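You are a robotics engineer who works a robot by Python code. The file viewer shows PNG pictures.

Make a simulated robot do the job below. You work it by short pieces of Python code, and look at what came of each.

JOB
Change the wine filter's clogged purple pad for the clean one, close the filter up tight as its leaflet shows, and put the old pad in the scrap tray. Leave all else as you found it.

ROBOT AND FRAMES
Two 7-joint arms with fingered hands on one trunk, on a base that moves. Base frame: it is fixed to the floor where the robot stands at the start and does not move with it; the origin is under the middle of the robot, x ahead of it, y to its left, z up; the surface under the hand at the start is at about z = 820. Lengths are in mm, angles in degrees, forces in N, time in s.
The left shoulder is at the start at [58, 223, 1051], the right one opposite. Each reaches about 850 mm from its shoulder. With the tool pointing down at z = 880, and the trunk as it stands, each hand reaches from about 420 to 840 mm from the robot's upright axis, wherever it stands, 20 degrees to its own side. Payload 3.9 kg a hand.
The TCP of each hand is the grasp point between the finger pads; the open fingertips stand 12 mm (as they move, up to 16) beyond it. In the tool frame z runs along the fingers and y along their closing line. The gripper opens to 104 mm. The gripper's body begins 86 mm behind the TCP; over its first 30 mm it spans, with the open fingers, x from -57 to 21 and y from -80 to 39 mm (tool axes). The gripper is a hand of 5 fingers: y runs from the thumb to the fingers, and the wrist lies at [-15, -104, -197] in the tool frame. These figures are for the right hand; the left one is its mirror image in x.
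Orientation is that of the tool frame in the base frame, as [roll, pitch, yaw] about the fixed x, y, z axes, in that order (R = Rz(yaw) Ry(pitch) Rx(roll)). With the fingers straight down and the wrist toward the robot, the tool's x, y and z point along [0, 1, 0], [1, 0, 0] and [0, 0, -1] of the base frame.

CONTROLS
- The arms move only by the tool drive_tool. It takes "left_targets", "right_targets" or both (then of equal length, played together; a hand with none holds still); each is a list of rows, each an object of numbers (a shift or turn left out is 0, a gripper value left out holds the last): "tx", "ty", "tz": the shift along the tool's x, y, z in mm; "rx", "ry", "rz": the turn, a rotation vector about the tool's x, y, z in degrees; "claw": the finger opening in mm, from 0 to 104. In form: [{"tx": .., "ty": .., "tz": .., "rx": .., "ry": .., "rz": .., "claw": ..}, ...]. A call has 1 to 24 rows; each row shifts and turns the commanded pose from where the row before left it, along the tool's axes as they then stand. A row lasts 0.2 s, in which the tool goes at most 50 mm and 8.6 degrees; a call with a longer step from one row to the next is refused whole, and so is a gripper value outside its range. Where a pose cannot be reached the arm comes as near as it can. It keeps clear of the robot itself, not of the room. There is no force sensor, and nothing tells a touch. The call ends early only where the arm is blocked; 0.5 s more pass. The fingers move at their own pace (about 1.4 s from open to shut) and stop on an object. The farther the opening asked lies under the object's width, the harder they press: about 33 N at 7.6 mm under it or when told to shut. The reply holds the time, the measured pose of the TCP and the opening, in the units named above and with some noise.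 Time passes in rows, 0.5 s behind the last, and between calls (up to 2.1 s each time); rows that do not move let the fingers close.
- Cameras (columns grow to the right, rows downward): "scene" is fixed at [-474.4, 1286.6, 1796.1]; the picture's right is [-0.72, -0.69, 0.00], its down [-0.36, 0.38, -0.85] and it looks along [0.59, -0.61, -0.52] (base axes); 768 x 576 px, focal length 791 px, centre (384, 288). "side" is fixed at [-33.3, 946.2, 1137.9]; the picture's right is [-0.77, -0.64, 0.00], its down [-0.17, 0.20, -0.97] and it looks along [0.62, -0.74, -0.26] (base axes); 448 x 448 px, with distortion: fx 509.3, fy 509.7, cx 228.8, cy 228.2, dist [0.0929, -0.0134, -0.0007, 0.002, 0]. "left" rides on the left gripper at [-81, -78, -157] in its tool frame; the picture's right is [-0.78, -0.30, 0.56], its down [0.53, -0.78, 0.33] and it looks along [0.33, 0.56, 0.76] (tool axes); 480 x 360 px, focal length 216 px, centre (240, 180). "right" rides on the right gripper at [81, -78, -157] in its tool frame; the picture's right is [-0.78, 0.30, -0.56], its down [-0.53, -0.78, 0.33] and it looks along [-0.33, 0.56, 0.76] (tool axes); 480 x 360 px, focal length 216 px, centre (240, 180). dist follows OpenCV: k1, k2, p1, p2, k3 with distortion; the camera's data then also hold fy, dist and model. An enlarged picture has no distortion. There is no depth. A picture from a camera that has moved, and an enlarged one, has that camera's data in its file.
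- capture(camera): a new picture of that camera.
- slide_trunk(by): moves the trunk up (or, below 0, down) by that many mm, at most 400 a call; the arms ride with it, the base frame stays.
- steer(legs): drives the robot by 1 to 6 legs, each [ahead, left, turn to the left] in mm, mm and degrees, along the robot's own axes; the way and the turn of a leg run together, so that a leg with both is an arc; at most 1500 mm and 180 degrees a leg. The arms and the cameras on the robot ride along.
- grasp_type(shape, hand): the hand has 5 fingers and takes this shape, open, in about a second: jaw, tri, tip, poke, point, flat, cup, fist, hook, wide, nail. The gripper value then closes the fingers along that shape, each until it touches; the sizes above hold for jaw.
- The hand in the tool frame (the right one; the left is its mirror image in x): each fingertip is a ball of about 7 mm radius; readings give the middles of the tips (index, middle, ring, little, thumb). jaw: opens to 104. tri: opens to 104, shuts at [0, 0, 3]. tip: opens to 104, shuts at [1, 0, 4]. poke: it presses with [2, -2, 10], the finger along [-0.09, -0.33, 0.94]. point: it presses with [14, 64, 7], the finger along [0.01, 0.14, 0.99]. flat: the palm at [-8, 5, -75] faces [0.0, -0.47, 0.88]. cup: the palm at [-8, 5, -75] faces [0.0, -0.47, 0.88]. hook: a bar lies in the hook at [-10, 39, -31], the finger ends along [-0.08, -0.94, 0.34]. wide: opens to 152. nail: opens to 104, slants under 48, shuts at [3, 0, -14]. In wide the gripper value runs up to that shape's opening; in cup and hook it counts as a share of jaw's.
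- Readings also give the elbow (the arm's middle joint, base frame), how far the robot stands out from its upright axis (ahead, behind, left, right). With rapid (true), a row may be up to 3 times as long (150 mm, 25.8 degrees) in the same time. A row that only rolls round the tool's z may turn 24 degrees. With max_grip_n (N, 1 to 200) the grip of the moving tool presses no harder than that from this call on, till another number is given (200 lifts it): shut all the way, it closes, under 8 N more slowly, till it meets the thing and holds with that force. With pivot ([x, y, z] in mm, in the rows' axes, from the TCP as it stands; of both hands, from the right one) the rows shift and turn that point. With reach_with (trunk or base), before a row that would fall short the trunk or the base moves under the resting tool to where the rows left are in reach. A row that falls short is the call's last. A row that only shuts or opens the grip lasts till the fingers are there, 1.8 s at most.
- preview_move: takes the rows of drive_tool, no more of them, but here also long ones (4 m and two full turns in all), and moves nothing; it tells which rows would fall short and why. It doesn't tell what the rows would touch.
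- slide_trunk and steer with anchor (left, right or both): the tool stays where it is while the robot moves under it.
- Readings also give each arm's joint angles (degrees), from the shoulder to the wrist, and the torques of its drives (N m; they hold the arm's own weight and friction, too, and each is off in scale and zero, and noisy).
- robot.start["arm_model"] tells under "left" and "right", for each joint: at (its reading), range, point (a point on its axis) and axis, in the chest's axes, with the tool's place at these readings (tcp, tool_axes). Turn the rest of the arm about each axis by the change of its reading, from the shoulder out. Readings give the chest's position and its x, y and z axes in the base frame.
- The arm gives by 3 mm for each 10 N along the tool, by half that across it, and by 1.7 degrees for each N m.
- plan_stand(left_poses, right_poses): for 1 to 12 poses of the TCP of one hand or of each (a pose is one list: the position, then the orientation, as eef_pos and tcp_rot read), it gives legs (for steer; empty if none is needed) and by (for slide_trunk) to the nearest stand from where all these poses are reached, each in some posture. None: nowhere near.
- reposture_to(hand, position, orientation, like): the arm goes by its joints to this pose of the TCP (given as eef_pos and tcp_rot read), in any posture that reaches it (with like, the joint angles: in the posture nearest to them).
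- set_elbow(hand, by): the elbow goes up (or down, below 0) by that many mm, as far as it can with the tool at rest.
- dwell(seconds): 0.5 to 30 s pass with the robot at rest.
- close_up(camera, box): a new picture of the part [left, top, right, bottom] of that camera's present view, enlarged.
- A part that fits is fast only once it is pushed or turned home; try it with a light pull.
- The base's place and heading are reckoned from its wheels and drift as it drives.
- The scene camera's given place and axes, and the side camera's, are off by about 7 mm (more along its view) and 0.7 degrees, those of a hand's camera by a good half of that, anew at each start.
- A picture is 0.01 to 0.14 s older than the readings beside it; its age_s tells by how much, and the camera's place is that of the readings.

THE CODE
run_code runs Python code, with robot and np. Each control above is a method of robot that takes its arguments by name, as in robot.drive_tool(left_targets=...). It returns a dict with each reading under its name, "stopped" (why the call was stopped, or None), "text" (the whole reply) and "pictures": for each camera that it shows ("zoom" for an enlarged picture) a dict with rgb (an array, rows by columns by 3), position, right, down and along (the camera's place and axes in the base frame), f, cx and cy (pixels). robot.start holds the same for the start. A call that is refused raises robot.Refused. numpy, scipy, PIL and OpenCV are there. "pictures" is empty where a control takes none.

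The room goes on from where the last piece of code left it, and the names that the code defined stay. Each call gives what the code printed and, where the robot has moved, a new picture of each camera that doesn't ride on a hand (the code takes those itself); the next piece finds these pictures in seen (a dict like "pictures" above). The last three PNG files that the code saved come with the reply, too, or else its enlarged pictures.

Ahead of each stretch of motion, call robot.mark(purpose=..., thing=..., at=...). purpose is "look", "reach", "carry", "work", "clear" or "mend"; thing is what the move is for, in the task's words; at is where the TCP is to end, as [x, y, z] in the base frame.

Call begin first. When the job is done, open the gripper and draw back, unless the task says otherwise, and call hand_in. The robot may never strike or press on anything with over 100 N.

Request:
begin()

```text
The code runs in /workdir/runs/start0.
t: 0.0
left_eef_pos: [432.8, 271.5, 1086.4]
left_tcp_rot: [-179.9, 0.1, 90.0]
left_grip_width: 103.8
left_shape: jaw
left_fingertips: [[-5.9, 58.9, 2.6], [10.7, 58.3, 3.7], [28.9, 60.4, 0.6], [43.7, 56.9, -18.7], [-0.4, -59.9, 2.0]]
left_joint angles: [101.1, 55.9, -40.2, 117.4, 80.8, -115.2, 51.0]
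left_joint torques: [11.24, 0.44, 5.56, -0.58, -0.5, 0.39, 0.17]
left_elbow: [250.5, 489.1, 1074.0]
right_eef_pos: [434.8, -35.3, 1069.4]
right_tcp_rot: [-179.9, 0.1, 90.0]
right_grip_width: 104.0
right_shape: jaw
right_fingertips: [[6.2, 57.7, 2.7], [-11.0, 58.9, 4.5], [-27.6, 58.9, 0.6], [-42.6, 56.8, -18.9], [-0.2, -59.0, 2.5]]
right_joint angles: [114.9, 21.3, -63.3, 111.6, -103.3, 113.8, -97.4]
right_joint torques: [13.16, -0.15, 7.83, 0.5, -0.53, -0.11, 0.13]
right_elbow: [356.4, -326.9, 1140.8]
trunk travel left (down, up): [-175.0, 216.0]
robot x, y, heading: [-0.5, 1.9, -0.1]
stands out: [511.0, 424.0, 568.0, 394.0]
chest position: [21.1, 0.8, 1055.4]
chest axes: [[0.9857, -0.0002, -0.1683], [0.0, 1.0, -0.0011], [0.1683, 0.0011, 0.9857]]
at 0 s; pictures: scene, side
```

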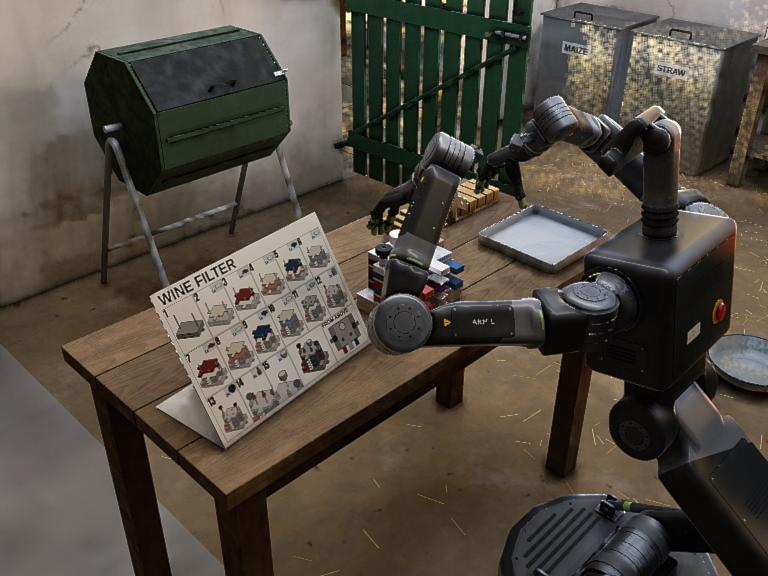

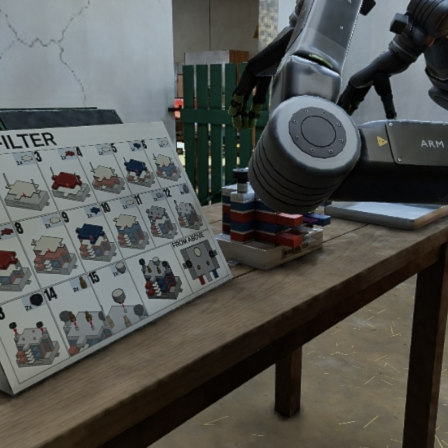

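```python
from PIL import Image
import os
def save(p,name,scale=1):
    im=Image.fromarray(np.asarray(p['rgb']).astype(np.uint8))
    if scale!=1: im=im.resize((int(im.width*scale),int(im.height*scale)),Image.LANCZOS)
    im.save(name)
def cap(c):
    r=robot.capture(camera=c); return list(r['pictures'].values())[0]
def zoom(c,box):
    r=robot.close_up(camera=c,box=box); return r['pictures']['zoom']
z1=zoom('scene',[140,200,380,460]); print(z1['rgb'].shape); save(z1,'a.png')
L0=cap('left');R0=cap('right')
save(L0,'l.png',2);save(R0,'r.png',2)
print({k:v for k,v in L0.items() if k!='rgb'})
print({k:v for k,v in R0.items() if k!='rgb'})
print(robot.start.keys()); print(robot.start['arm_model'])
```

```text
(576, 768, 3)
{'position': array([ 355.4,  189.6, 1243.6]), 'right': array([-0.2972, -0.7773, -0.5545]), 'down': array([-0.778 ,  0.5339, -0.3313]), 'along': array([ 0.5535,  0.3329, -0.7634]), 'f': 215.9, 'cx': 240.0, 'cy': 180.0, 'age_s': 0.053}
{'position': array([ 357.2,   46.2, 1227.8]), 'right': array([ 0.2962, -0.7762,  0.5565]), 'down': array([-0.7777, -0.5342, -0.3312]), 'along': array([ 0.5545, -0.3347, -0.762 ]), 'f': 215.9, 'cx': 240.0, 'cy': 180.0, 'age_s': 0.031}
dict_keys(['stopped', 'text', 't', 'left_eef_pos', 'left_tcp_rot', 'left_grip_width', 'left_shape', 'left_fingertips', 'left_joint angles', 'left_joint torques', 'left_elbow', 'right_eef_pos', 'right_tcp_rot', 'right_grip_width', 'right_shape', 'right_fingertips', 'right_joint angles', 'right_joint torques', 'right_elbow', 'trunk travel left (down, up)', 'robot x, y, heading', 'stands out', 'chest position', 'chest axes', 'pictures', 'arm_model'])
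{'left': {'at': [101.14, 55.94, -40.19, 117.42, 80.77, -115.24, 50.95], 'range': [[-66.0, 170.0], [-23.0, 147.0], [-147.0, 147.0], [2.0, 144.0], [-164.0, 164.0], [-115.0, 115.0], [-172.0, 172.0]], 'point': [[38.0, 152.3, 0.6], [38.0, 221.9, 0.6], [92.0, 303.3, 11.5], [225.4, 486.0, 53.8], [246.4, 429.3, 132.0], [262.9, 284.8, 277.2], [303.0, 284.8, 239.5]], 'axis': [[0.0002, -1.0, -0.0011], [-0.195, -0.0011, 0.9808], [-0.5491, -0.8285, -0.1101], [0.7466, -0.427, -0.5101], [-0.0805, 0.7031, -0.7065], [-0.532, -0.6297, -0.5661], [-0.7281, -0.0011, 0.6855]], 'slides': [False, False, False, False, False, False, False], 'tcp': [399.2, 270.0, 100.4], 'tool_axes': [[-0.0005, 1.0, 0.001], [0.9856, 0.0003, 0.1689], [0.1689, 0.0011, -0.9856]]}, 'right': {'at': [114.93, 21.34, -63.3, 111.57, -103.3, 113.77, -97.36], 'range': [[-66.0, 170.0], [-23.0, 147.0], [-147.0, 147.0], [2.0, 144.0], [-164.0, 164.0], [-115.0, 115.0], [-172.0, 172.0]], 'point': [[38.1, -154.7, 0.2], [38.1, -224.2, 0.1], [121.0, -260.0, 38.8], [316.7, -326.9, 140.0], [312.5, -239.8, 186.5], [268.7, -53.2, 261.0], [308.7, -53.2, 223.3]], 'axis': [[0.0002, -1.0, -0.0011], [0.4231, 0.0011, -0.9061], [0.844, -0.3642, 0.3937], [-0.526, -0.4194, 0.7398], [-0.2132, 0.9072, 0.3627], [-0.6802, 0.1286, -0.7217], [0.7278, 0.001, -0.6858]], 'slides': [False, False, False, False, False, False, False], 'tcp': [404.9, -38.0, 84.2], 'tool_axes': [[-0.0004, 1.0, 0.0011], [0.9857, 0.0002, 0.1685], [0.1685, 0.0011, -0.9857]]}}
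at 0 s; pictures: a.png, l.png, r.png
```

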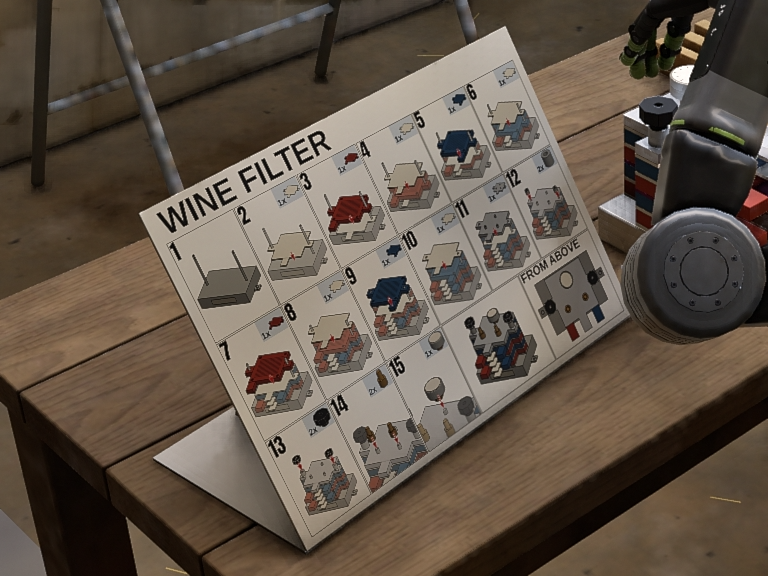

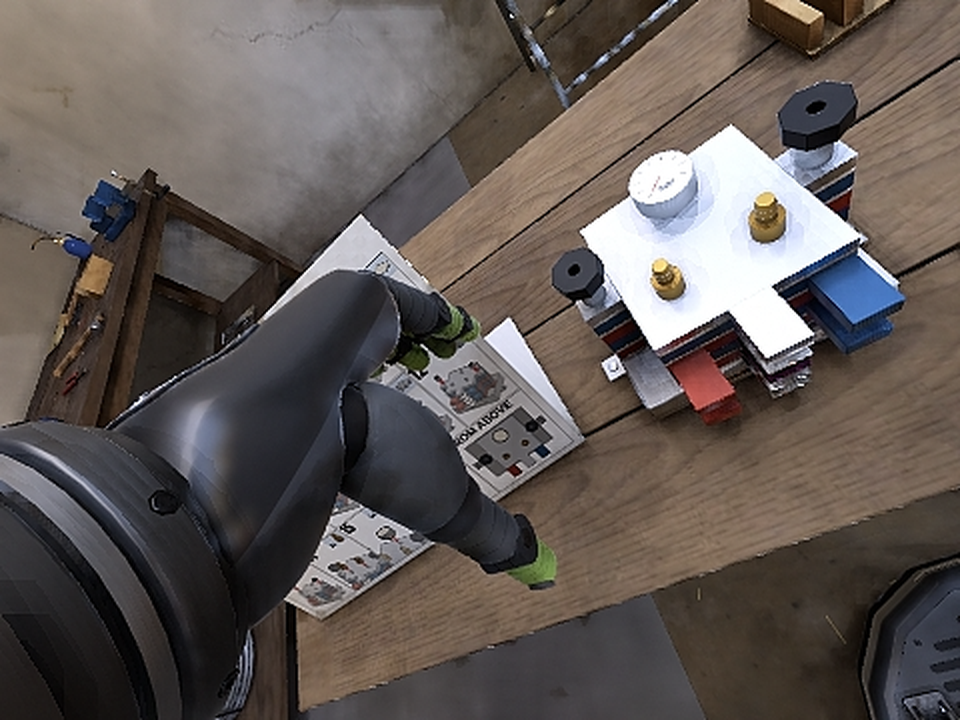

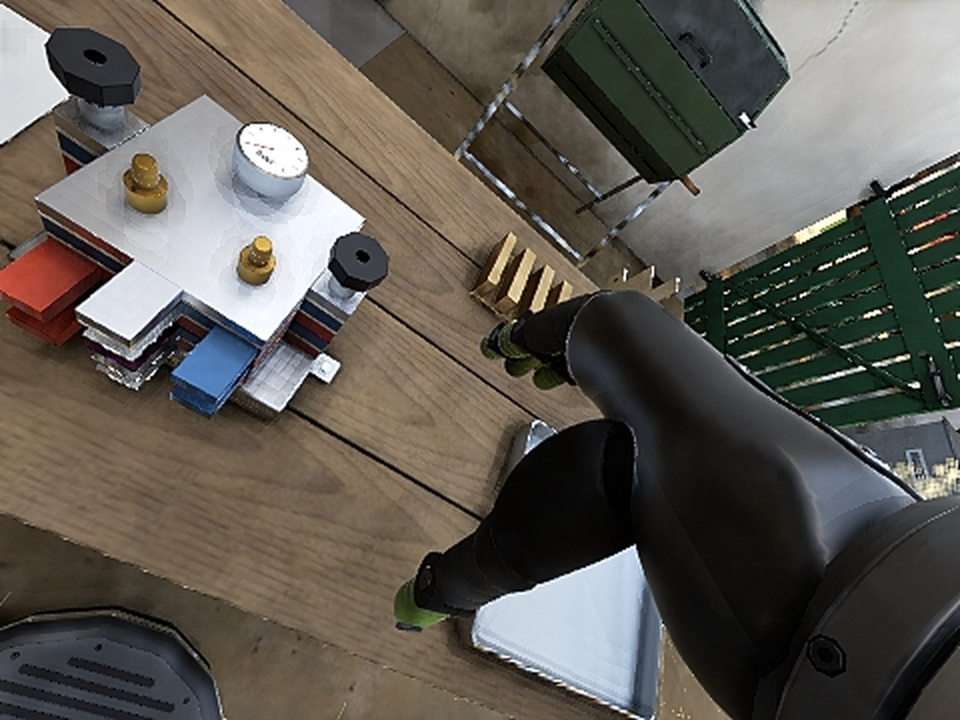

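```python
save(zoom('scene',[165,270,285,360]),'a.png')
save(zoom('scene',[250,225,370,315]),'b.png')
save(zoom('scene',[200,350,330,450]),'c.png')
```

```text
at 0 s; pictures: a.png, b.png, c.png
```

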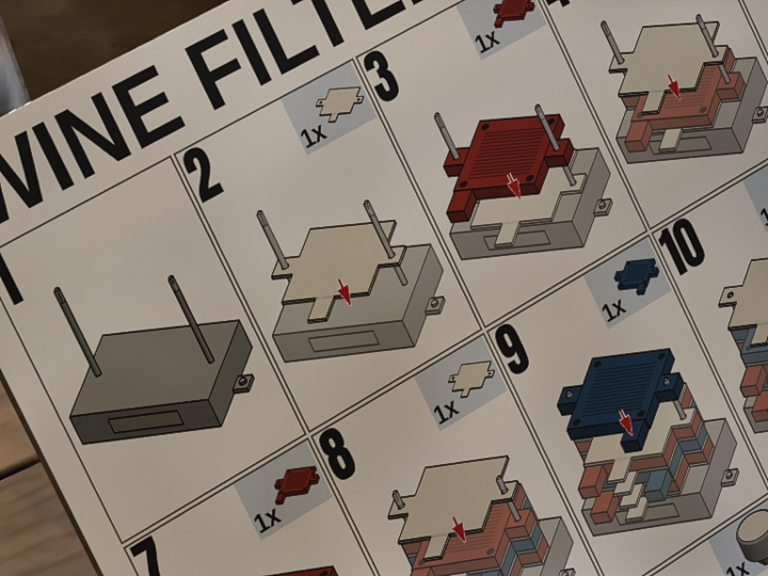

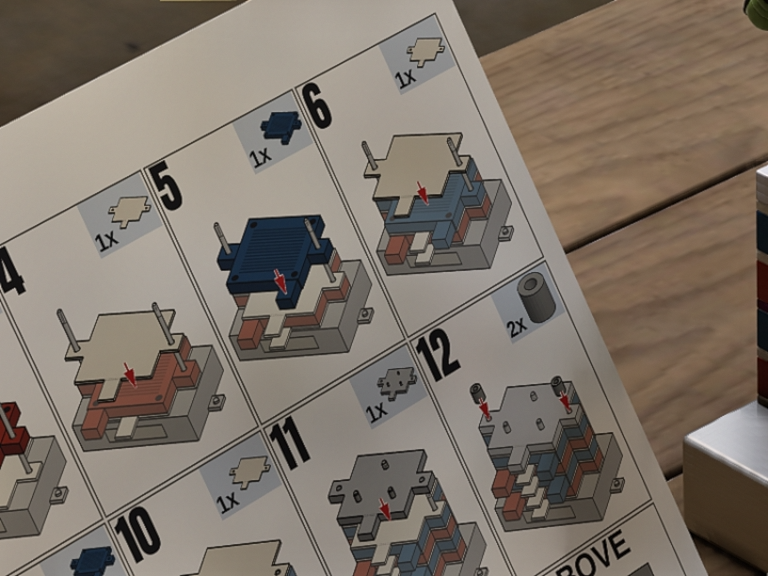

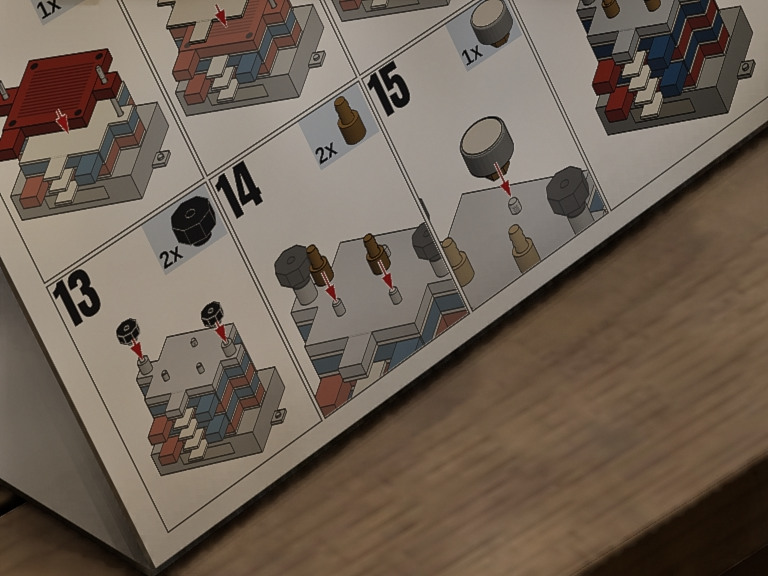

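```python
save(zoom('scene',[270,290,390,380]),'a.png')
save(zoom('side',[110,140,250,310]),'b.png')
save(zoom('side',[200,150,340,290]),'c.png')
```

```text
at 0 s; pictures: a.png, b.png, c.png
```

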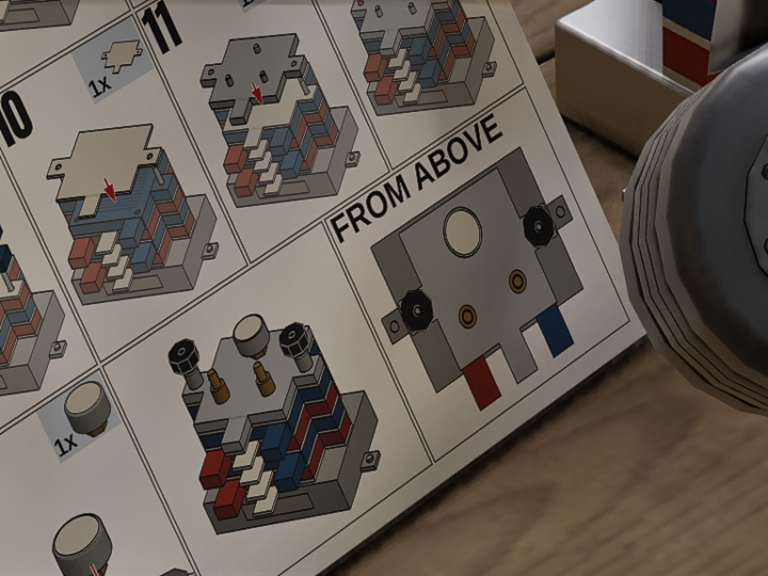

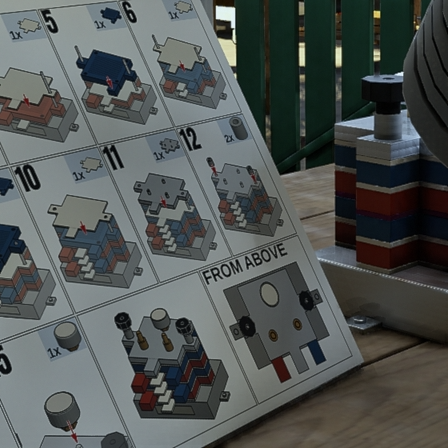

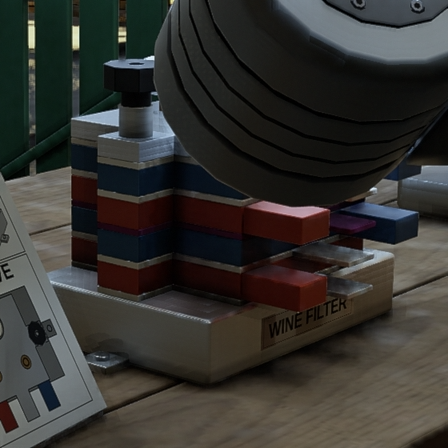

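```python
save(zoom('scene',[380,150,540,270]),'a.png')
save(zoom('left',[260,20,480,230]),'b.png')
save(zoom('right',[0,0,240,220]),'c.png')
```

```text
at 0 s; pictures: a.png, b.png, c.png
```

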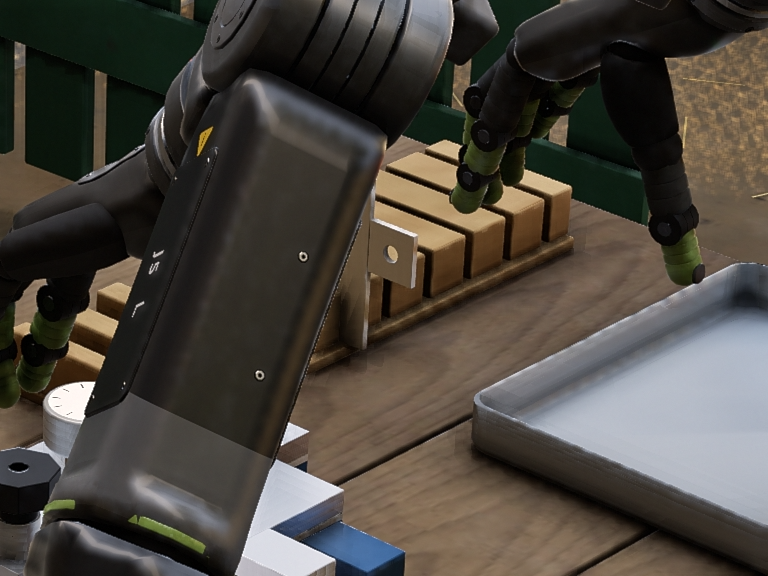

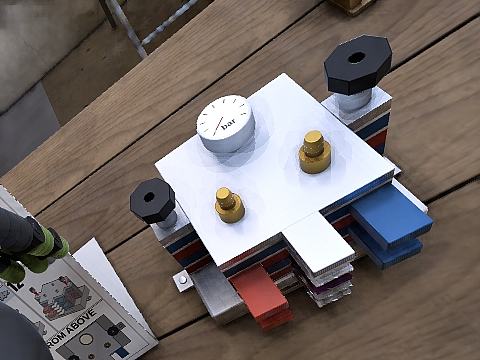

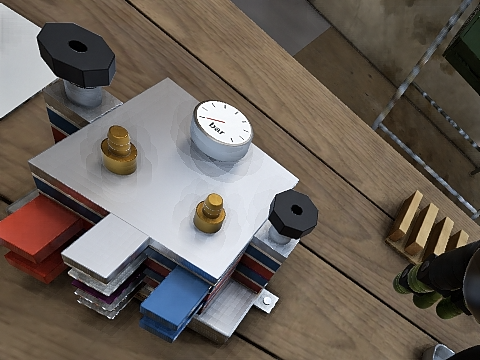

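```python
save(zoom('right',[220,90,360,200]),'a.png')
save(zoom('scene',[440,160,640,310]),'b.png')
save(zoom('left',[360,0,480,90]),'c.png')
```

```text
at 0 s; pictures: a.png, b.png, c.png
```

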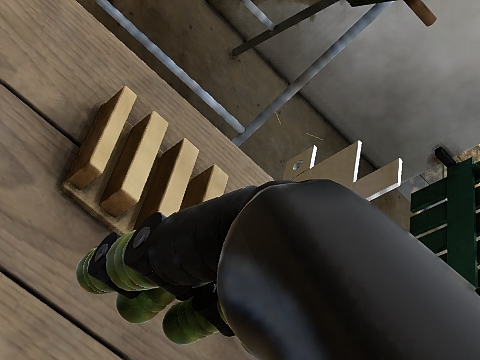

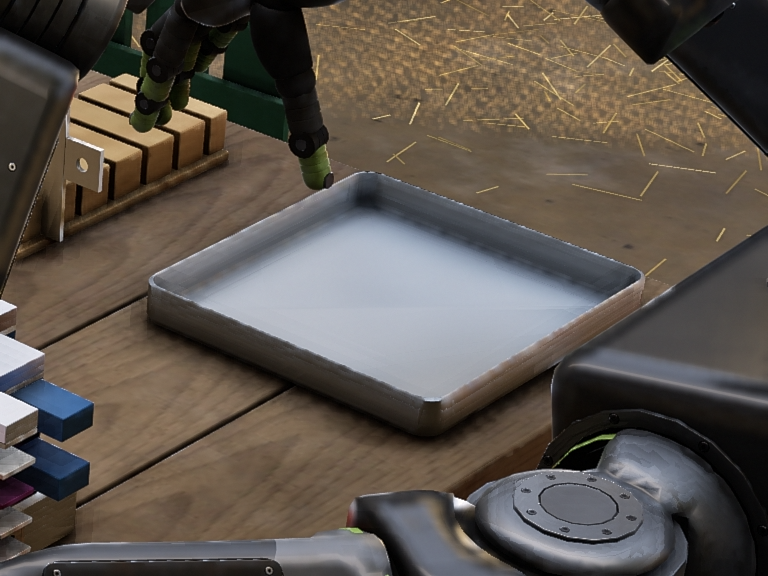

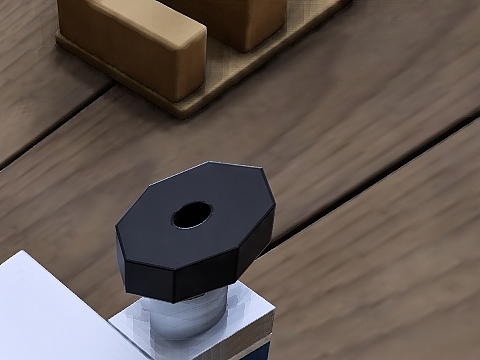

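```python
from scipy.spatial.transform import Rotation as Rot
from PIL import ImageDraw
import cv2
np.set_printoptions(precision=1,suppress=True,linewidth=150)
def ray(p,u,v):
    if 'dist' in p and p['dist'] is not None:
        K=np.array([[p['f'],0,p['cx']],[0,p.get('fy',p['f']),p['cy']],[0,0,1]])
        x,y=cv2.undistortPoints(np.array([[[u,v]]],float),K,np.array(p['dist'],float))[0,0]
    else:
        x,y=(u-p['cx'])/p['f'],(v-p['cy'])/p['f']
    d=np.array(p['along'])+x*np.array(p['right'])+y*np.array(p['down'])
    return np.array(p['position'],float),d/np.linalg.norm(d)
def tri(*obs):
    A=np.zeros((3,3));b=np.zeros(3);rs=[]
    for p,u,v in obs:
        o,d=ray(p,u,v);M=np.eye(3)-np.outer(d,d);A+=M;b+=M@o;rs.append((o,M))
    X=np.linalg.solve(A,b)
    return X,[round(float(np.linalg.norm(M@(X-o))),1) for o,M in rs]
def onz(p,u,v,z):
    o,d=ray(p,u,v);return o+d*(z-o[2])/d[2]
def proj(p,X):
    d=np.array(X,float)-p['position'];z=d@p['along']
    x,y=d@p['right']/z,d@p['down']/z
    if 'dist' in p and p['dist'] is not None:
        k1,k2,p1,p2,k3=p['dist'];r2=x*x+y*y;s=1+k1*r2+k2*r2*r2+k3*r2**3
        x,y=x*s+2*p1*x*y+p2*(r2+2*x*x),y*s+p1*(r2+2*y*y)+2*p2*x*y
    return np.array([p['cx']+p['f']*x,p['cy']+p.get('fy',p['f'])*y])
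def grid(p,name,scale=2,step=40,pts=None):
    im=Image.fromarray(np.asarray(p['rgb']).astype(np.uint8))
    im=im.resize((int(im.width*scale),int(im.height*scale)),Image.LANCZOS)
    d=ImageDraw.Draw(im)
    if pts is not None:
        for X in pts:
            u,v=proj(p,X)*scale
            d.line([u-4,v,u+4,v],fill=(0,255,0));d.line([u,v-4,u,v+4],fill=(0,255,0))
    im.save(name)
ZL=zoom('left',[270,30,470,220]);ZR=zoom('right',[0,0,220,215])
print({k:v for k,v in ZL.items() if k!='rgb'})
print({k:v for k,v in ZR.items() if k!='rgb'})
save(ZL,'a.png',2);save(ZR,'b.png',2)
```

```text
{'position': array([ 355.4,  189.6, 1243.6]), 'right': array([-0.3, -0.8, -0.6]), 'down': array([-0.8,  0.5, -0.3]), 'along': array([ 0.6,  0.3, -0.8]), 'f': 409.1, 'cx': 25.3, 'cy': 284.2, 'age_s': 0.053}
{'position': array([ 357.2,   46.2, 1227.8]), 'right': array([ 0.3, -0.8,  0.6]), 'down': array([-0.8, -0.5, -0.3]), 'along': array([ 0.6, -0.3, -0.8]), 'f': 361.5, 'cx': 401.9, 'cy': 301.4, 'age_s': 0.031}
at 0 s; pictures: a.png, b.png
```

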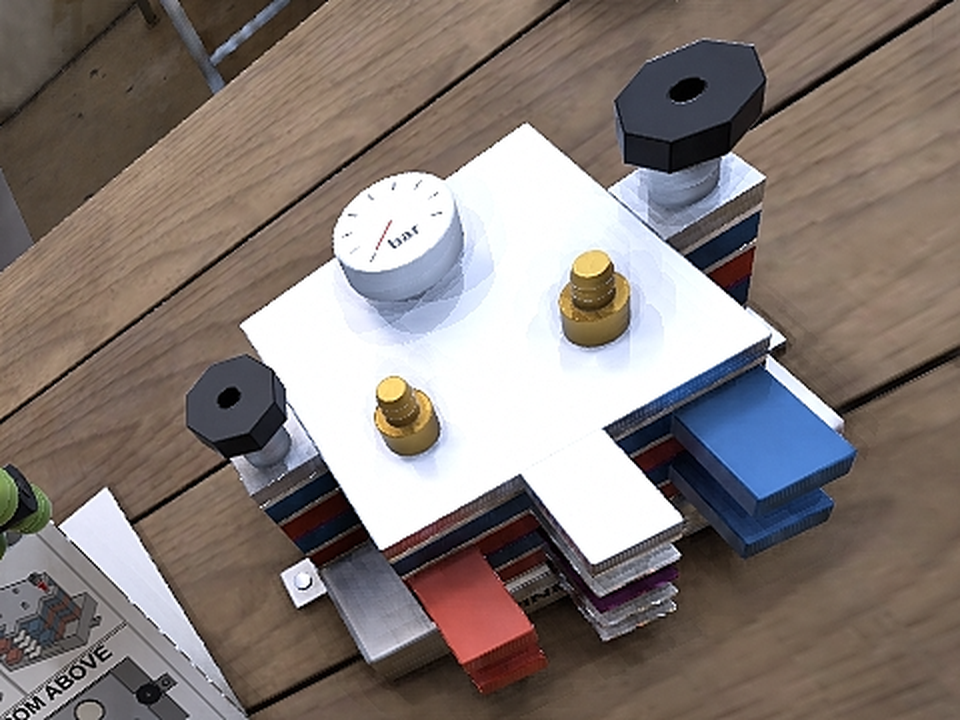

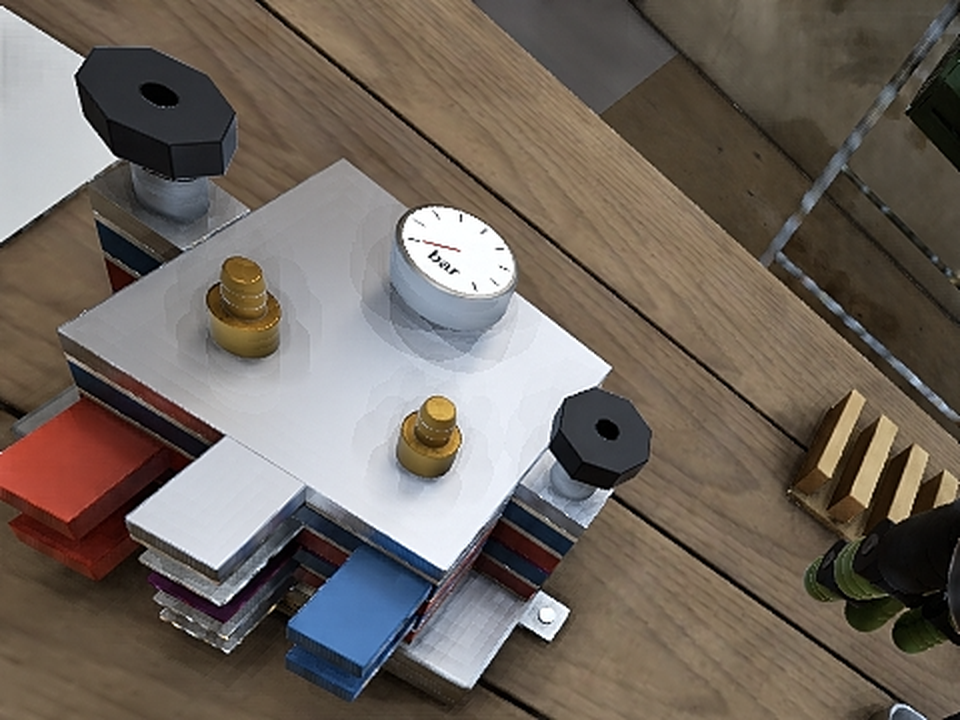

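```python
np.set_printoptions(precision=2,suppress=True,linewidth=150)
pairs={'knobL':((229,397),(159,95)),'knobR':((687,90),(606,429)),
'farL':((240,327),(344,158)),'farR':((526,124),(612,369)),'nearL':((384,550),(58,329)),'nearR':((770,332),(445,571)),
'tabL0':((521,473),(224,435)),'tabR0':((603,427),(305,486)),'tabL1':((590,565),(126,517)),'tabR1':((684,521),(216,571)),
'redL1':((461,661),(-5,482)),'redR1':((536,630),(68,524)),'blueL1':((758,500),(288,623)),'blueR1':((857,450),(361,663)),
'fitL':((391,388),(241,270)),'fitR':((592,264),(438,408)),'gauge':((395,221),(457,250)),
'boltL':((303,580),None),'earR_near':((765,177),(590,530))}
P={}
for k,(a,b) in pairs.items():
    if b is None: continue
    X,e=tri((ZL,a[0]/2,a[1]/2),(ZR,b[0]/2,b[1]/2));P[k]=X;print(k,X,e)
S0=robot.start['pictures']['scene'];D0=robot.start['pictures']['side']
print({k:v for k,v in S0.items() if k!='rgb'});print({k:v for k,v in D0.items() if k!='rgb'})
ZS=zoom('side',[200,150,340,290]);grid(ZS,'a.png',2,pts=list(P.values()))
ZC=zoom('scene',[340,220,480,325]);grid(ZC,'b.png',1.3,pts=list(P.values()))
```

```text
knobL [ 540.17  204.45 1007.98] [2.9, 2.9]
knobR [542.02  47.82 998.71] [2.8, 2.8]
farL [604.57 188.08 963.59] [2.0, 2.0]
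farR [606.27  61.06 956.88] [2.6, 2.6]
nearL [477.93 190.71 967.61] [3.6, 3.6]
nearR [477.96  65.88 959.02] [4.4, 4.4]
tabL0 [477.4  142.68 964.65] [4.1, 4.1]
tabR0 [477.04 116.26 963.41] [4.3, 4.3]
tabL1 [440.68 144.27 962.24] [4.5, 4.5]
tabR1 [439.14 117.71 961.63] [4.6, 4.6]
redL1 [443.92 190.31 922.45] [5.4, 5.4]
redR1 [439.64 164.85 931.04] [4.7, 4.7]
blueL1 [439.31  95.83 946.1 ] [4.4, 4.4]
blueR1 [438.15  70.32 948.  ] [4.5, 4.5]
fitL [511.9  160.93 997.58] [3.5, 3.5]
fitR [511.67  96.06 993.93] [3.3, 3.3]
gauge [571.55 126.24 996.35] [2.2, 2.2]
earR_near [528.91  30.31 953.23] [3.5, 3.5]
{'position': array([-474.4, 1286.6, 1796.1]), 'right': array([-0.72, -0.69,  0.  ]), 'down': array([-0.36,  0.38, -0.85]), 'along': array([ 0.59, -0.61, -0.52]), 'f': 791.3, 'cx': 384.0, 'cy': 288.0, 'age_s': 0.039}
{'position': array([ -33.3,  946.2, 1137.9]), 'right': array([-0.77, -0.64,  0.  ]), 'down': array([-0.17,  0.2 , -0.97]), 'along': array([ 0.62, -0.74, -0.26]), 'f': 509.3, 'cx': 228.8, 'cy': 228.2, 'fy': 509.7, 'dist': array([ 0.09, -0.01, -0.  ,  0.  ,  0.  ]), 'model': 'radial', 'age_s': 0.04}
at 0 s; pictures: a.png, b.png
```

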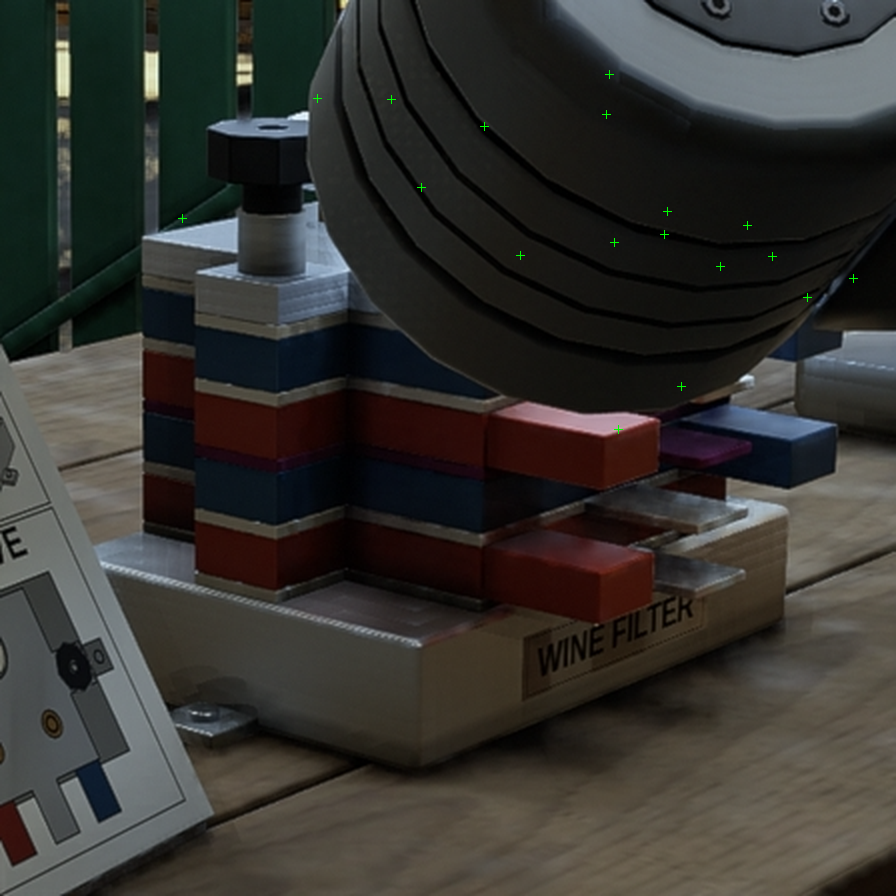

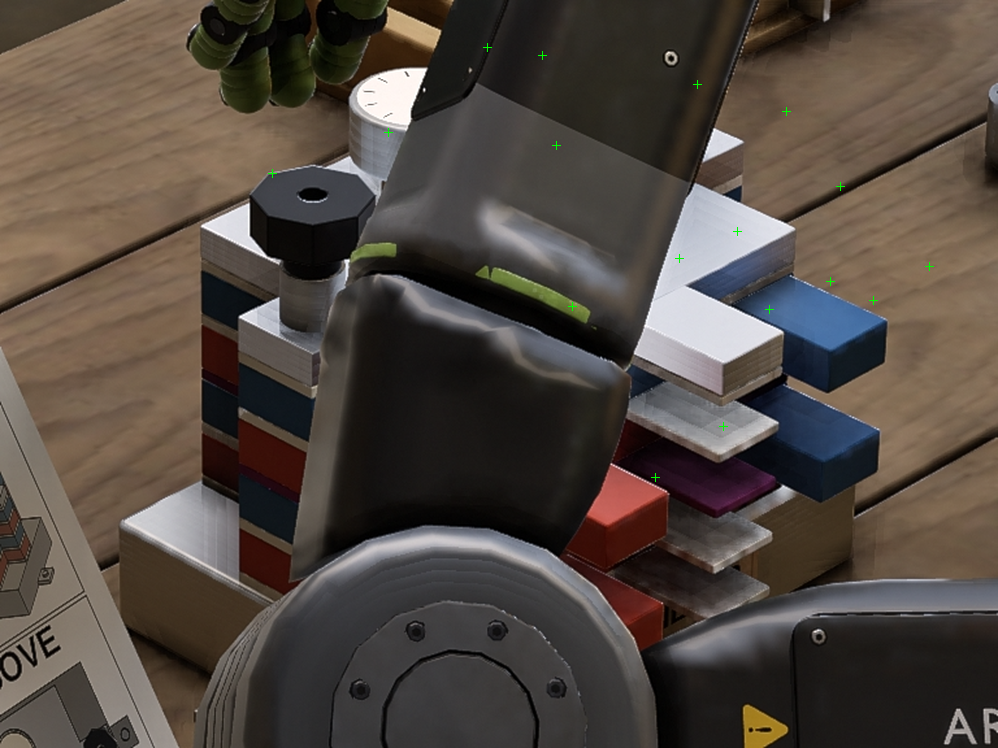

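```python
def ortho(p,z,x0,x1,y0,y1,s=1.0):
    xs=np.arange(x1,x0,-1/s);ys=np.arange(y1,y0,-1/s)
    X,Y=np.meshgrid(xs,ys,indexing='ij')
    D=np.stack([X,Y,np.full_like(X,z)],-1)-p['position']
    zz=D@p['along'];u=p['cx']+p['f']*(D@p['right'])/zz;v=p['cy']+p['f']*(D@p['down'])/zz
    u[zz<=0]=-1e4
    im=cv2.remap(np.asarray(p['rgb']).astype(np.uint8),(u-0.5).astype(np.float32),(v-0.5).astype(np.float32),cv2.INTER_CUBIC)
    return im
def show_ortho(p,z,x0,x1,y0,y1,s,name,step=100):
    im=Image.fromarray(ortho(p,z,x0,x1,y0,y1,s));d=ImageDraw.Draw(im)
    for x in range(int(np.ceil(x0/step))*step,int(x1)+1,step):
        d.line([0,(x1-x)*s,im.width,(x1-x)*s],fill=(0,255,255));d.text((2,(x1-x)*s+1),str(x),fill=(255,255,0))
    for y in range(int(np.ceil(y0/step))*step,int(y1)+1,step):
        d.line([(y1-y)*s,0,(y1-y)*s,im.height],fill=(0,255,255));d.text(((y1-y)*s+2,2),str(y),fill=(255,255,0))
    im.save(name)
ZT=zoom('scene',[300,130,640,385])
show_ortho(S0,820,250,950,-600,850,0.8,'a.png')
show_ortho(R0,820,250,950,-600,400,1,'b.png')
show_ortho(L0,820,250,950,-200,800,1,'c.png')
```

```text
at 0 s; pictures: a.png, b.png, c.png
```

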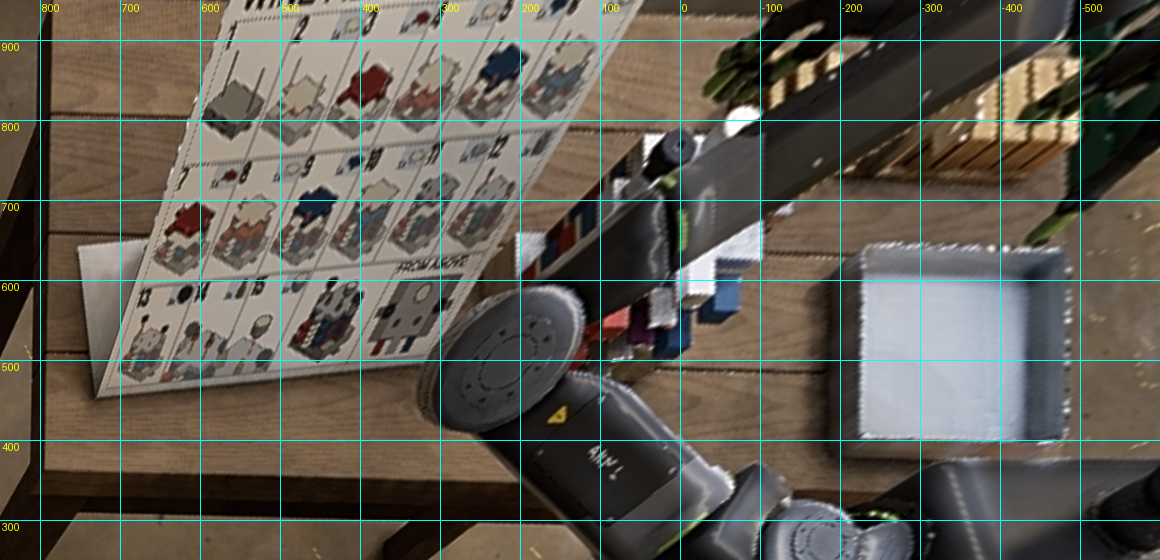

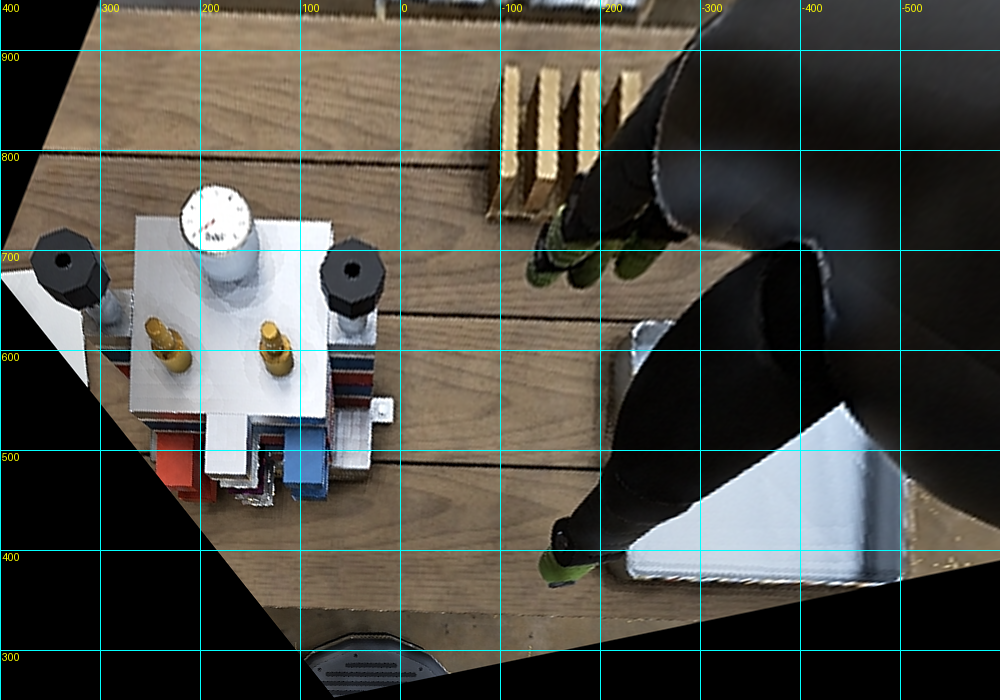

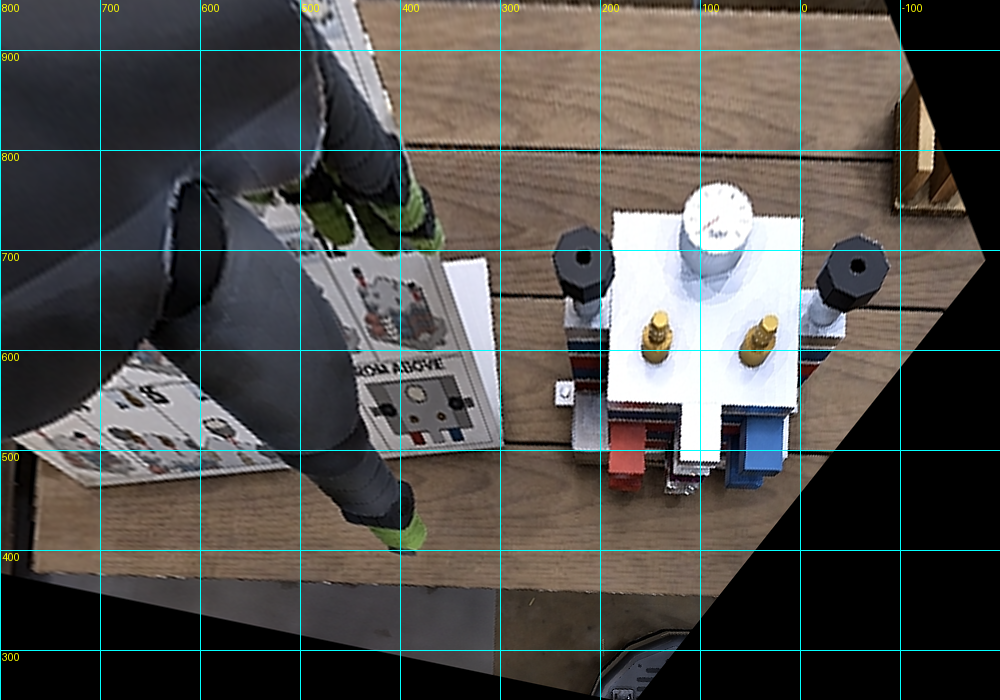

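```python
from scipy.optimize import least_squares
names=['x','y','yaw','zt','hb','tp','tq','tt','a','b','e','h','r','tl','tw','to','zk','ba','bb']
init=dict(x=548,y=125,yaw=-1.3,zt=820,hb=35,tp=3.5,tq=16,tt=10,a=65,b=65,e=96,h=15,r=81,tl=38,tw=13,to=50,zk=45,ba=70,bb=100)
def model(m):
    z0=m['zt']+m['hb'];s=m['tp']+m['tq'];top=z0+4*s+m['tp']+m['tt']
    a,b,e,h,tw,to=m['a'],m['b'],m['e'],m['h'],m['tw'],m['to'];t=-a-m['tl']
    Q={'knobL':(0,m['r'],top+m['zk']),'knobR':(0,-m['r'],top+m['zk']),'farL':(a,b,top),'farR':(a,-b,top),'nearL':(-a,b,top),'nearR':(-a,-b,top),
    'tabL0':(-a,tw,top),'tabR0':(-a,-tw,top),'tabL1':(t,tw,top),'tabR1':(t,-tw,top),
    'eLof':(h,e,top),'eLon':(-h,e,top),'eLin':(-h,b,top),'eRon':(-h,-e,top),'eRof':(h,-e,top),'eLon0':(-h,e,z0),
    'bNL':(-m['ba'],m['bb'],z0),'bNL0':(-m['ba'],m['bb'],m['zt']),'bNR':(-m['ba'],-m['bb'],z0),'bFL':(m['ba'],m['bb'],z0)}
    for i,(n,sg) in enumerate([('r0',1),('b0',-1),('r1',1),('b1',-1)]):
        for sn,sv in (('L',1),('R',-1)):
            Q[n+sn]=(t,sg*to+sv*tw,z0+(i+1)*s);Q[n+sn+'b']=(t,sg*to+sv*tw,z0+i*s+m['tp'])
    for i in range(5):
        for sn,sv in (('L',1),('R',-1)): Q['p%d'%i+sn]=(t,sv*tw,z0+i*s+m['tp'])
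    R=Rot.from_euler('z',m['yaw'],degrees=True).as_matrix()
    return {k:R@np.array(v)+[m['x'],m['y'],0] for k,v in Q.items()}
OBS=[]
def add(cam,p,sc,d):
    for k,(u,v) in d.items(): OBS.append((cam,p,k,u/sc,v/sc))
add('side',ZS,2,dict(farL=(143,237),eLof=(196,272),eLon=(279,291),eLin=(348,272),eLon0=(277,599),bNL=(418,641),bNL0=(418,771),knobL=(272,127),
 r1L=(608,438),r1Lb=(608,488),r1R=(658,419),r1Rb=(658,472),r0L=(600,573),r0Lb=(600,622),r0R=(653,554),r0Rb=(653,604),b0L=(790,440),b0Lb=(790,487),b0R=(837,424),b0Rb=(837,471),p2L=(701,459),p2R=(751,441),p1L=(697,522),p1R=(747,505),p0L=(695,585),p0R=(745,568)))
add('scene',ZC,1.3,dict(farL=(201,224),eLof=(238,316),knobL=(312,194),nearR=(795,227),eRon=(743,141),tabL1=(723,365),tabR1=(783,333),b1L=(829,351),b1R=(887,320),b1Lb=(829,392),b0L=(822,461),b0R=(879,429),r1L=(607,528),r1R=(669,493),bFL=(119,522),p3L=(720,454),p3R=(778,422)))
dl={k:v[0] for k,v in pairs.items() if k in model(init)};dr={k:v[1] for k,v in pairs.items() if k in model(init)}
dl.update(r1L=(461,661),r1R=(536,630),b1L=(758,500),b1R=(857,450),eRon=(765,177),eRof=(731,151),eLon=(253,496),bNL=(371,665))
dr.update(r1R=(68,524),b1L=(288,623),b1R=(361,663),eRon=(588,530),bNR=(470,689),eLon=(89,181))
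add('left',ZL,2,dl);add('right',ZR,2,dr)
cams=['scene','side','left','right']
def corr(p,c):
    # c: shift (cam axes) and rotvec (deg, cam axes)
    B=np.stack([p['right'],p['down'],p['along']],1);U,_,Vt=np.linalg.svd(B);B=U@Vt
    q=dict(p);q['position']=p['position']+B@c[:3];B2=B@Rot.from_rotvec(np.radians(c[3:6])).as_matrix()
    q['right'],q['down'],q['along']=B2.T;return q
def res(v):
    m=dict(zip(names,v));M=model(m);C={c:v[len(names)+6*i:len(names)+6*i+6] for i,c in enumerate(cams)}
    r=[]
    for cam,p,k,u,w in OBS: r+=list((proj(corr(p,C[cam]),M[k])-[u,w])/0.8)
    for c in cams:
        s=(5,0.5) if c in('scene','side') else (2.5,0.35)
        r+=list(C[c][:3]/s[0])+list(C[c][3:]/s[1])
    r.append((m['zt']-820)/3)
    return np.array(r)
v0=np.r_[[init[k] for k in names],np.zeros(24)]
sol=least_squares(res,v0,loss='soft_l1');FM=dict(zip(names,sol.x));print({k:round(v,1) for k,v in FM.items()})
CC={c:sol.x[len(names)+6*i:len(names)+6*i+6] for i,c in enumerate(cams)};print(CC)
r=res(sol.x)*0.8
for i,o in enumerate(OBS):
    if np.hypot(*r[2*i:2*i+2])>1.5: print(o[0],o[2],r[2*i:2*i+2])
print(np.std(r[:2*len(OBS)]))
M=model(FM);print(M['knobL'],M['knobR'],M['tabL1'])
```

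```text
{'x': np.float64(546.2), 'y': np.float64(128.0), 'yaw': np.float64(-1.6), 'zt': np.float64(818.8), 'hb': np.float64(38.5), 'tp': np.float64(4.3), 'tq': np.float64(15.3), 'tt': np.float64(11.5), 'a': np.float64(65.4), 'b': np.float64(65.5), 'e': np.float64(97.7), 'h': np.float64(15.4), 'r': np.float64(81.8), 'tl': np.float64(40.1), 'tw': np.float64(13.5), 'to': np.float64(49.7), 'zk': np.float64(42.8), 'ba': np.float64(69.0), 'bb': np.float64(99.1)}
{'scene': array([-2.24, -3.62,  1.25,  0.13,  0.52,  0.14]), 'side': array([-0.77,  0.43,  0.52, -0.27,  0.2 ,  0.1 ]), 'left': array([-0.95,  7.16, -7.23, -0.13, -0.31, -0.17]), 'right': array([ 0.87, -0.52,  4.67,  0.28,  0.04, -0.28])}
side eLon [-0.35 -1.63]
side eLon0 [-0.41  2.71]
side r1Lb [-2.22  1.09]
scene farL [-0.29  1.69]
scene eLof [0.41 2.28]
scene b1Lb [-1.63  1.85]
scene bFL [-0.27 -1.66]
left tabL1 [ 2.15 -0.35]
left r1L [1.36 1.46]
left eRof [-15.69 -10.01]
right tabL0 [1.51 0.08]
right b1R [0.7 1.9]
right eLon [-0.57  1.53]
1.6803088408176043
[548.49 209.77 994.46] [543.9   46.16 994.46] [441.14 144.46 951.68]
at 0 s; pictures: none, as the robot has not moved
```

```python
def cs(p,c): return corr(p,CC[c])
print('leaf top',tri((cs(S0,'scene'),316,212),(cs(D0,'side'),163,121),(cs(L0,'left'),180.5,107)))
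print('leaf bot',tri((cs(D0,'side'),232,277),(cs(L0,'left'),292,220.5)))
print('leaf foot',onz(cs(L0,'left'),255,158.5,821))
print('leaf left top',onz(cs(S0,'scene'),150,294,1075), 'left bot',onz(cs(S0,'scene'),224,448,820))
AM=robot.start['arm_model']
def Rof(rpy): return Rot.from_euler('xyz',rpy,degrees=True).as_matrix()
def rpy(R): return Rot.from_matrix(R).as_euler('xyz',degrees=True)
ST=dict(robot.start)
def chest(st=None):
    st=st or ST
    A=np.array(st['chest axes'],float).T;U,_,Vt=np.linalg.svd(A);return np.array(st['chest position'],float),U@Vt
def fk(h,q,ch=None,full=False):
    m=AM[h];cp,cR=ch or chest()
    R=np.eye(3);t=np.zeros(3);pts=[];axs=[]
    for i in range(7):
        a=np.array(m['axis'][i]);a=a/np.linalg.norm(a);p=np.array(m['point'][i])
        pts.append(cp+cR@(R@p+t));axs.append(cR@R@a)
        Ri=Rot.from_rotvec(a*np.radians(q[i]-m['at'][i])).as_matrix()
        t=t+R@(p-Ri@p);R=R@Ri
    P=cp+cR@(R@np.array(m['tcp'])+t);T=np.array(m['tool_axes']).T;U,_,Vt=np.linalg.svd(T);RR=cR@R@(U@Vt)
    return (P,RR,np.array(pts),np.array(axs)) if full else (P,RR)
def ik(h,P,R,q0,ch=None,it=60):
    q=np.array(q0,float);rg=np.array(AM[h]['range'])
    for k in range(it):
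        p,r,pts,ax=fk(h,q,ch,True)
        e=np.r_[P-p,200*Rot.from_matrix(R@r.T).as_rotvec()]
        if np.linalg.norm(e)<0.05: break
        J=np.vstack([np.cross(ax,p-pts).T,200*ax.T])
        free=np.ones(7,bool)
        for _ in range(4):
            Jf=J*free;dq=np.degrees(Jf.T@np.linalg.solve(Jf@Jf.T+25*np.eye(6),e))
            bad=((q<=rg[:,0]+1)&(dq<0))|((q>=rg[:,1]-1)&(dq>0))
            if not (bad&free).any(): break
            free&=~bad
        q=np.clip(q+dq*min(1,15/max(1e-6,abs(dq).max())),rg[:,0]+1,rg[:,1]-1)
    return q,np.linalg.norm(e)
for h in('left','right'):
    p,r,pts,ax=fk(h,ST[h+'_joint angles'],full=True);print(h,p,rpy(r));print(pts)
def Rdown(yaw): return Rof([180,0,yaw])
for h,k,ys in(('left','knobL',range(90,-200,-20)),('left','knobL',range(90,220,20)),('right','knobR',range(90,380,20)),('right','knobR',range(90,-60,-20))):
    q=ST[h+'_joint angles']
    for y in ys:
        q,e=ik(h,M[k]+[0,0,-5],Rdown(y),q);pts=fk(h,q,full=True)[2]
        print(h,y,q.round(0),round(e,1),'elbow',pts[3].round(0),'wrist',pts[5].round(0))
        if e>20:break
```

```text
leaf top (array([ 642.6 ,  315.1 , 1083.31]), [1.3, 1.2, 0.3])
leaf bot (array([495.79, 303.09, 823.46]), [0.7, 0.7])
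leaf foot [685.6  320.38 821.  ]
leaf left top [ 621.69  720.12 1075.  ] left bot [459.47 716.01 820.  ]
left [ 431.63  270.4  1086.62] [-179.98    0.07   89.99]
[[  58.66  153.09 1049.43]
 [  58.66  222.69 1049.35]
 [ 113.78  304.06 1050.88]
 [ 252.54  486.68 1069.82]
 [ 286.45  430.05 1143.41]
 [ 327.22  285.7  1283.9 ]
 [ 360.37  285.59 1239.96]]
right [ 434.16  -37.05 1070.  ] [-179.99    0.07   90.09]
[[  58.69 -153.91 1049.36]
 [  58.67 -223.41 1049.33]
 [ 146.94 -259.12 1073.53]
 [ 356.96 -325.79 1140.33]
 [ 360.56 -238.62 1186.74]
 [ 329.75  -51.93 1267.28]
 [ 362.82  -51.99 1223.37]]
left 90 [  91.   44.  -52.  107.   61. -101.   49.] 0.0 elbow [ 304.  439. 1024.] wrist [ 444.  225. 1187.]
left 70 [ 89.  47. -49. 104.  70. -92.  28.] 0.0 elbow [ 292.  451. 1018.] wrist [ 455.  260. 1187.]
left 50 [ 88.  47. -47.  97.  82. -88.   5.] 0.0 elbow [ 291.  452. 1014.] wrist [ 478.  288. 1187.]
left 30 [ 88.  44. -45.  89.  92. -91. -18.] 0.0 elbow [ 300.  442. 1013.] wrist [ 509.  308. 1187.]
left 10 [ 90.  40. -45.  78. 100. -98. -40.] 0.0 elbow [ 317.  422. 1018.] wrist [ 545.  315. 1187.]
left -10 [  93.   34.  -46.   67.  104. -109.  -59.] 0.0 elbow [ 337.  395. 1029.] wrist [ 581.  310. 1187.]
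left -30 [ 101.   31.  -63.   56.  115. -114.  -81.] 0.0 elbow [ 348.  377. 1068.] wrist [ 614.  293. 1187.]
left -50 [ 119.   25. -106.   45.  142. -114. -112.] 0.0 elbow [ 349.  344. 1144.] wrist [ 638.  265. 1187.]
left -70 [ 130.   14. -143.   44.  163. -114. -143.] 7.9 elbow [ 344.  290. 1197.] wrist [ 641.  232. 1188.]
left -90 [ 132.   11. -146.   49.  157. -114. -161.] 16.5 elbow [ 340.  273. 1211.] wrist [ 632.  196. 1189.]
left -110 [ 133.   13. -136.   56.  141. -114. -171.] 23.9 elbow [ 336.  281. 1214.] wrist [ 613.  160. 1188.]
left 90 [  91.   44.  -52.  107.   61. -101.   49.] 0.0 elbow [ 304.  439. 1024.] wrist [ 444.  225. 1187.]
left 110 [  93.   39.  -56.  106.   54. -112.   68.] 0.0 elbow [ 322.  418. 1032.] wrist [ 445.  188. 1187.]
left 130 [ 107.   38.  -75.  102.   61. -114.   92.] 0.0 elbow [ 326.  409. 1090.] wrist [ 459.  154. 1187.]
left 150 [ 120.   33.  -93.   95.   74. -114.  113.] 0.0 elbow [ 327.  384. 1148.] wrist [ 483.  127. 1187.]
left 170 [ 128.   26. -107.   85.   88. -114.  130.] 0.0 elbow [ 329.  348. 1188.] wrist [ 516.  110. 1187.]
left 190 [ 132.   19. -119.   75.  103. -114.  143.] 0.0 elbow [ 331.  310. 1210.] wrist [ 552.  104. 1187.]
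left 210 [ 134.   11. -132.   63.  119. -114.  153.] 0.0 elbow [ 333.  272. 1222.] wrist [ 588.  112. 1187.]
right 90 [ 107.    9.  -75.   89. -120.   99. -106.] 0.0 elbow [ 382. -253. 1098.] wrist [ 439.   31. 1187.]
right 110 [ 105.   13.  -72.   91. -115.   88. -125.] 0.0 elbow [ 380. -281. 1086.] wrist [ 451.   -4. 1187.]
right 130 [ 103.   16.  -69.   89. -107.   80. -148.] 0.0 elbow [ 378. -297. 1074.] wrist [ 474.  -32. 1187.]
right 150 [ 100.   18.  -66.   84.  -97.   77. -171.] 18.3 elbow [ 376. -307. 1061.] wrist [ 506.  -64. 1186.]
right 170 [  97.   34.  -66.   89.  -92.   72. -171.] 164.4 elbow [ 341. -391. 1043.] wrist [ 521. -177. 1158.]
right 90 [ 107.    9.  -75.   89. -120.   99. -106.] 0.0 elbow [ 382. -253. 1098.] wrist [ 439.   31. 1187.]
right 70 [ 109.    3.  -76.   83. -121.  109.  -89.] 0.0 elbow [ 382. -218. 1106.] wrist [ 441.   68. 1187.]
right 50 [ 115.   -3.  -84.   73. -113.  114.  -72.] 0.0 elbow [ 373. -186. 1135.] wrist [ 454.  102. 1187.]
right 30 [122. -10. -97.  60. -96. 114. -58.] 0.0 elbow [ 354. -147. 1169.] wrist [ 479.  129. 1187.]
right 10 [ 127.  -20. -115.   43.  -75.  114.  -49.] 0.0 elbow [ 330.  -97. 1183.] wrist [ 511.  146. 1187.]
right -10 [ 130.  -22. -128.   39.  -56.  114.  -36.] 17.2 elbow [ 322.  -86. 1189.] wrist [ 530.  134. 1189.]
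right -30 [ 131.  -22. -136.   37.  -39.  114.  -20.] 33.4 elbow [ 322.  -88. 1192.] wrist [ 548.  114. 1191.]
at 0 s; pictures: none, as the robot has not moved
```

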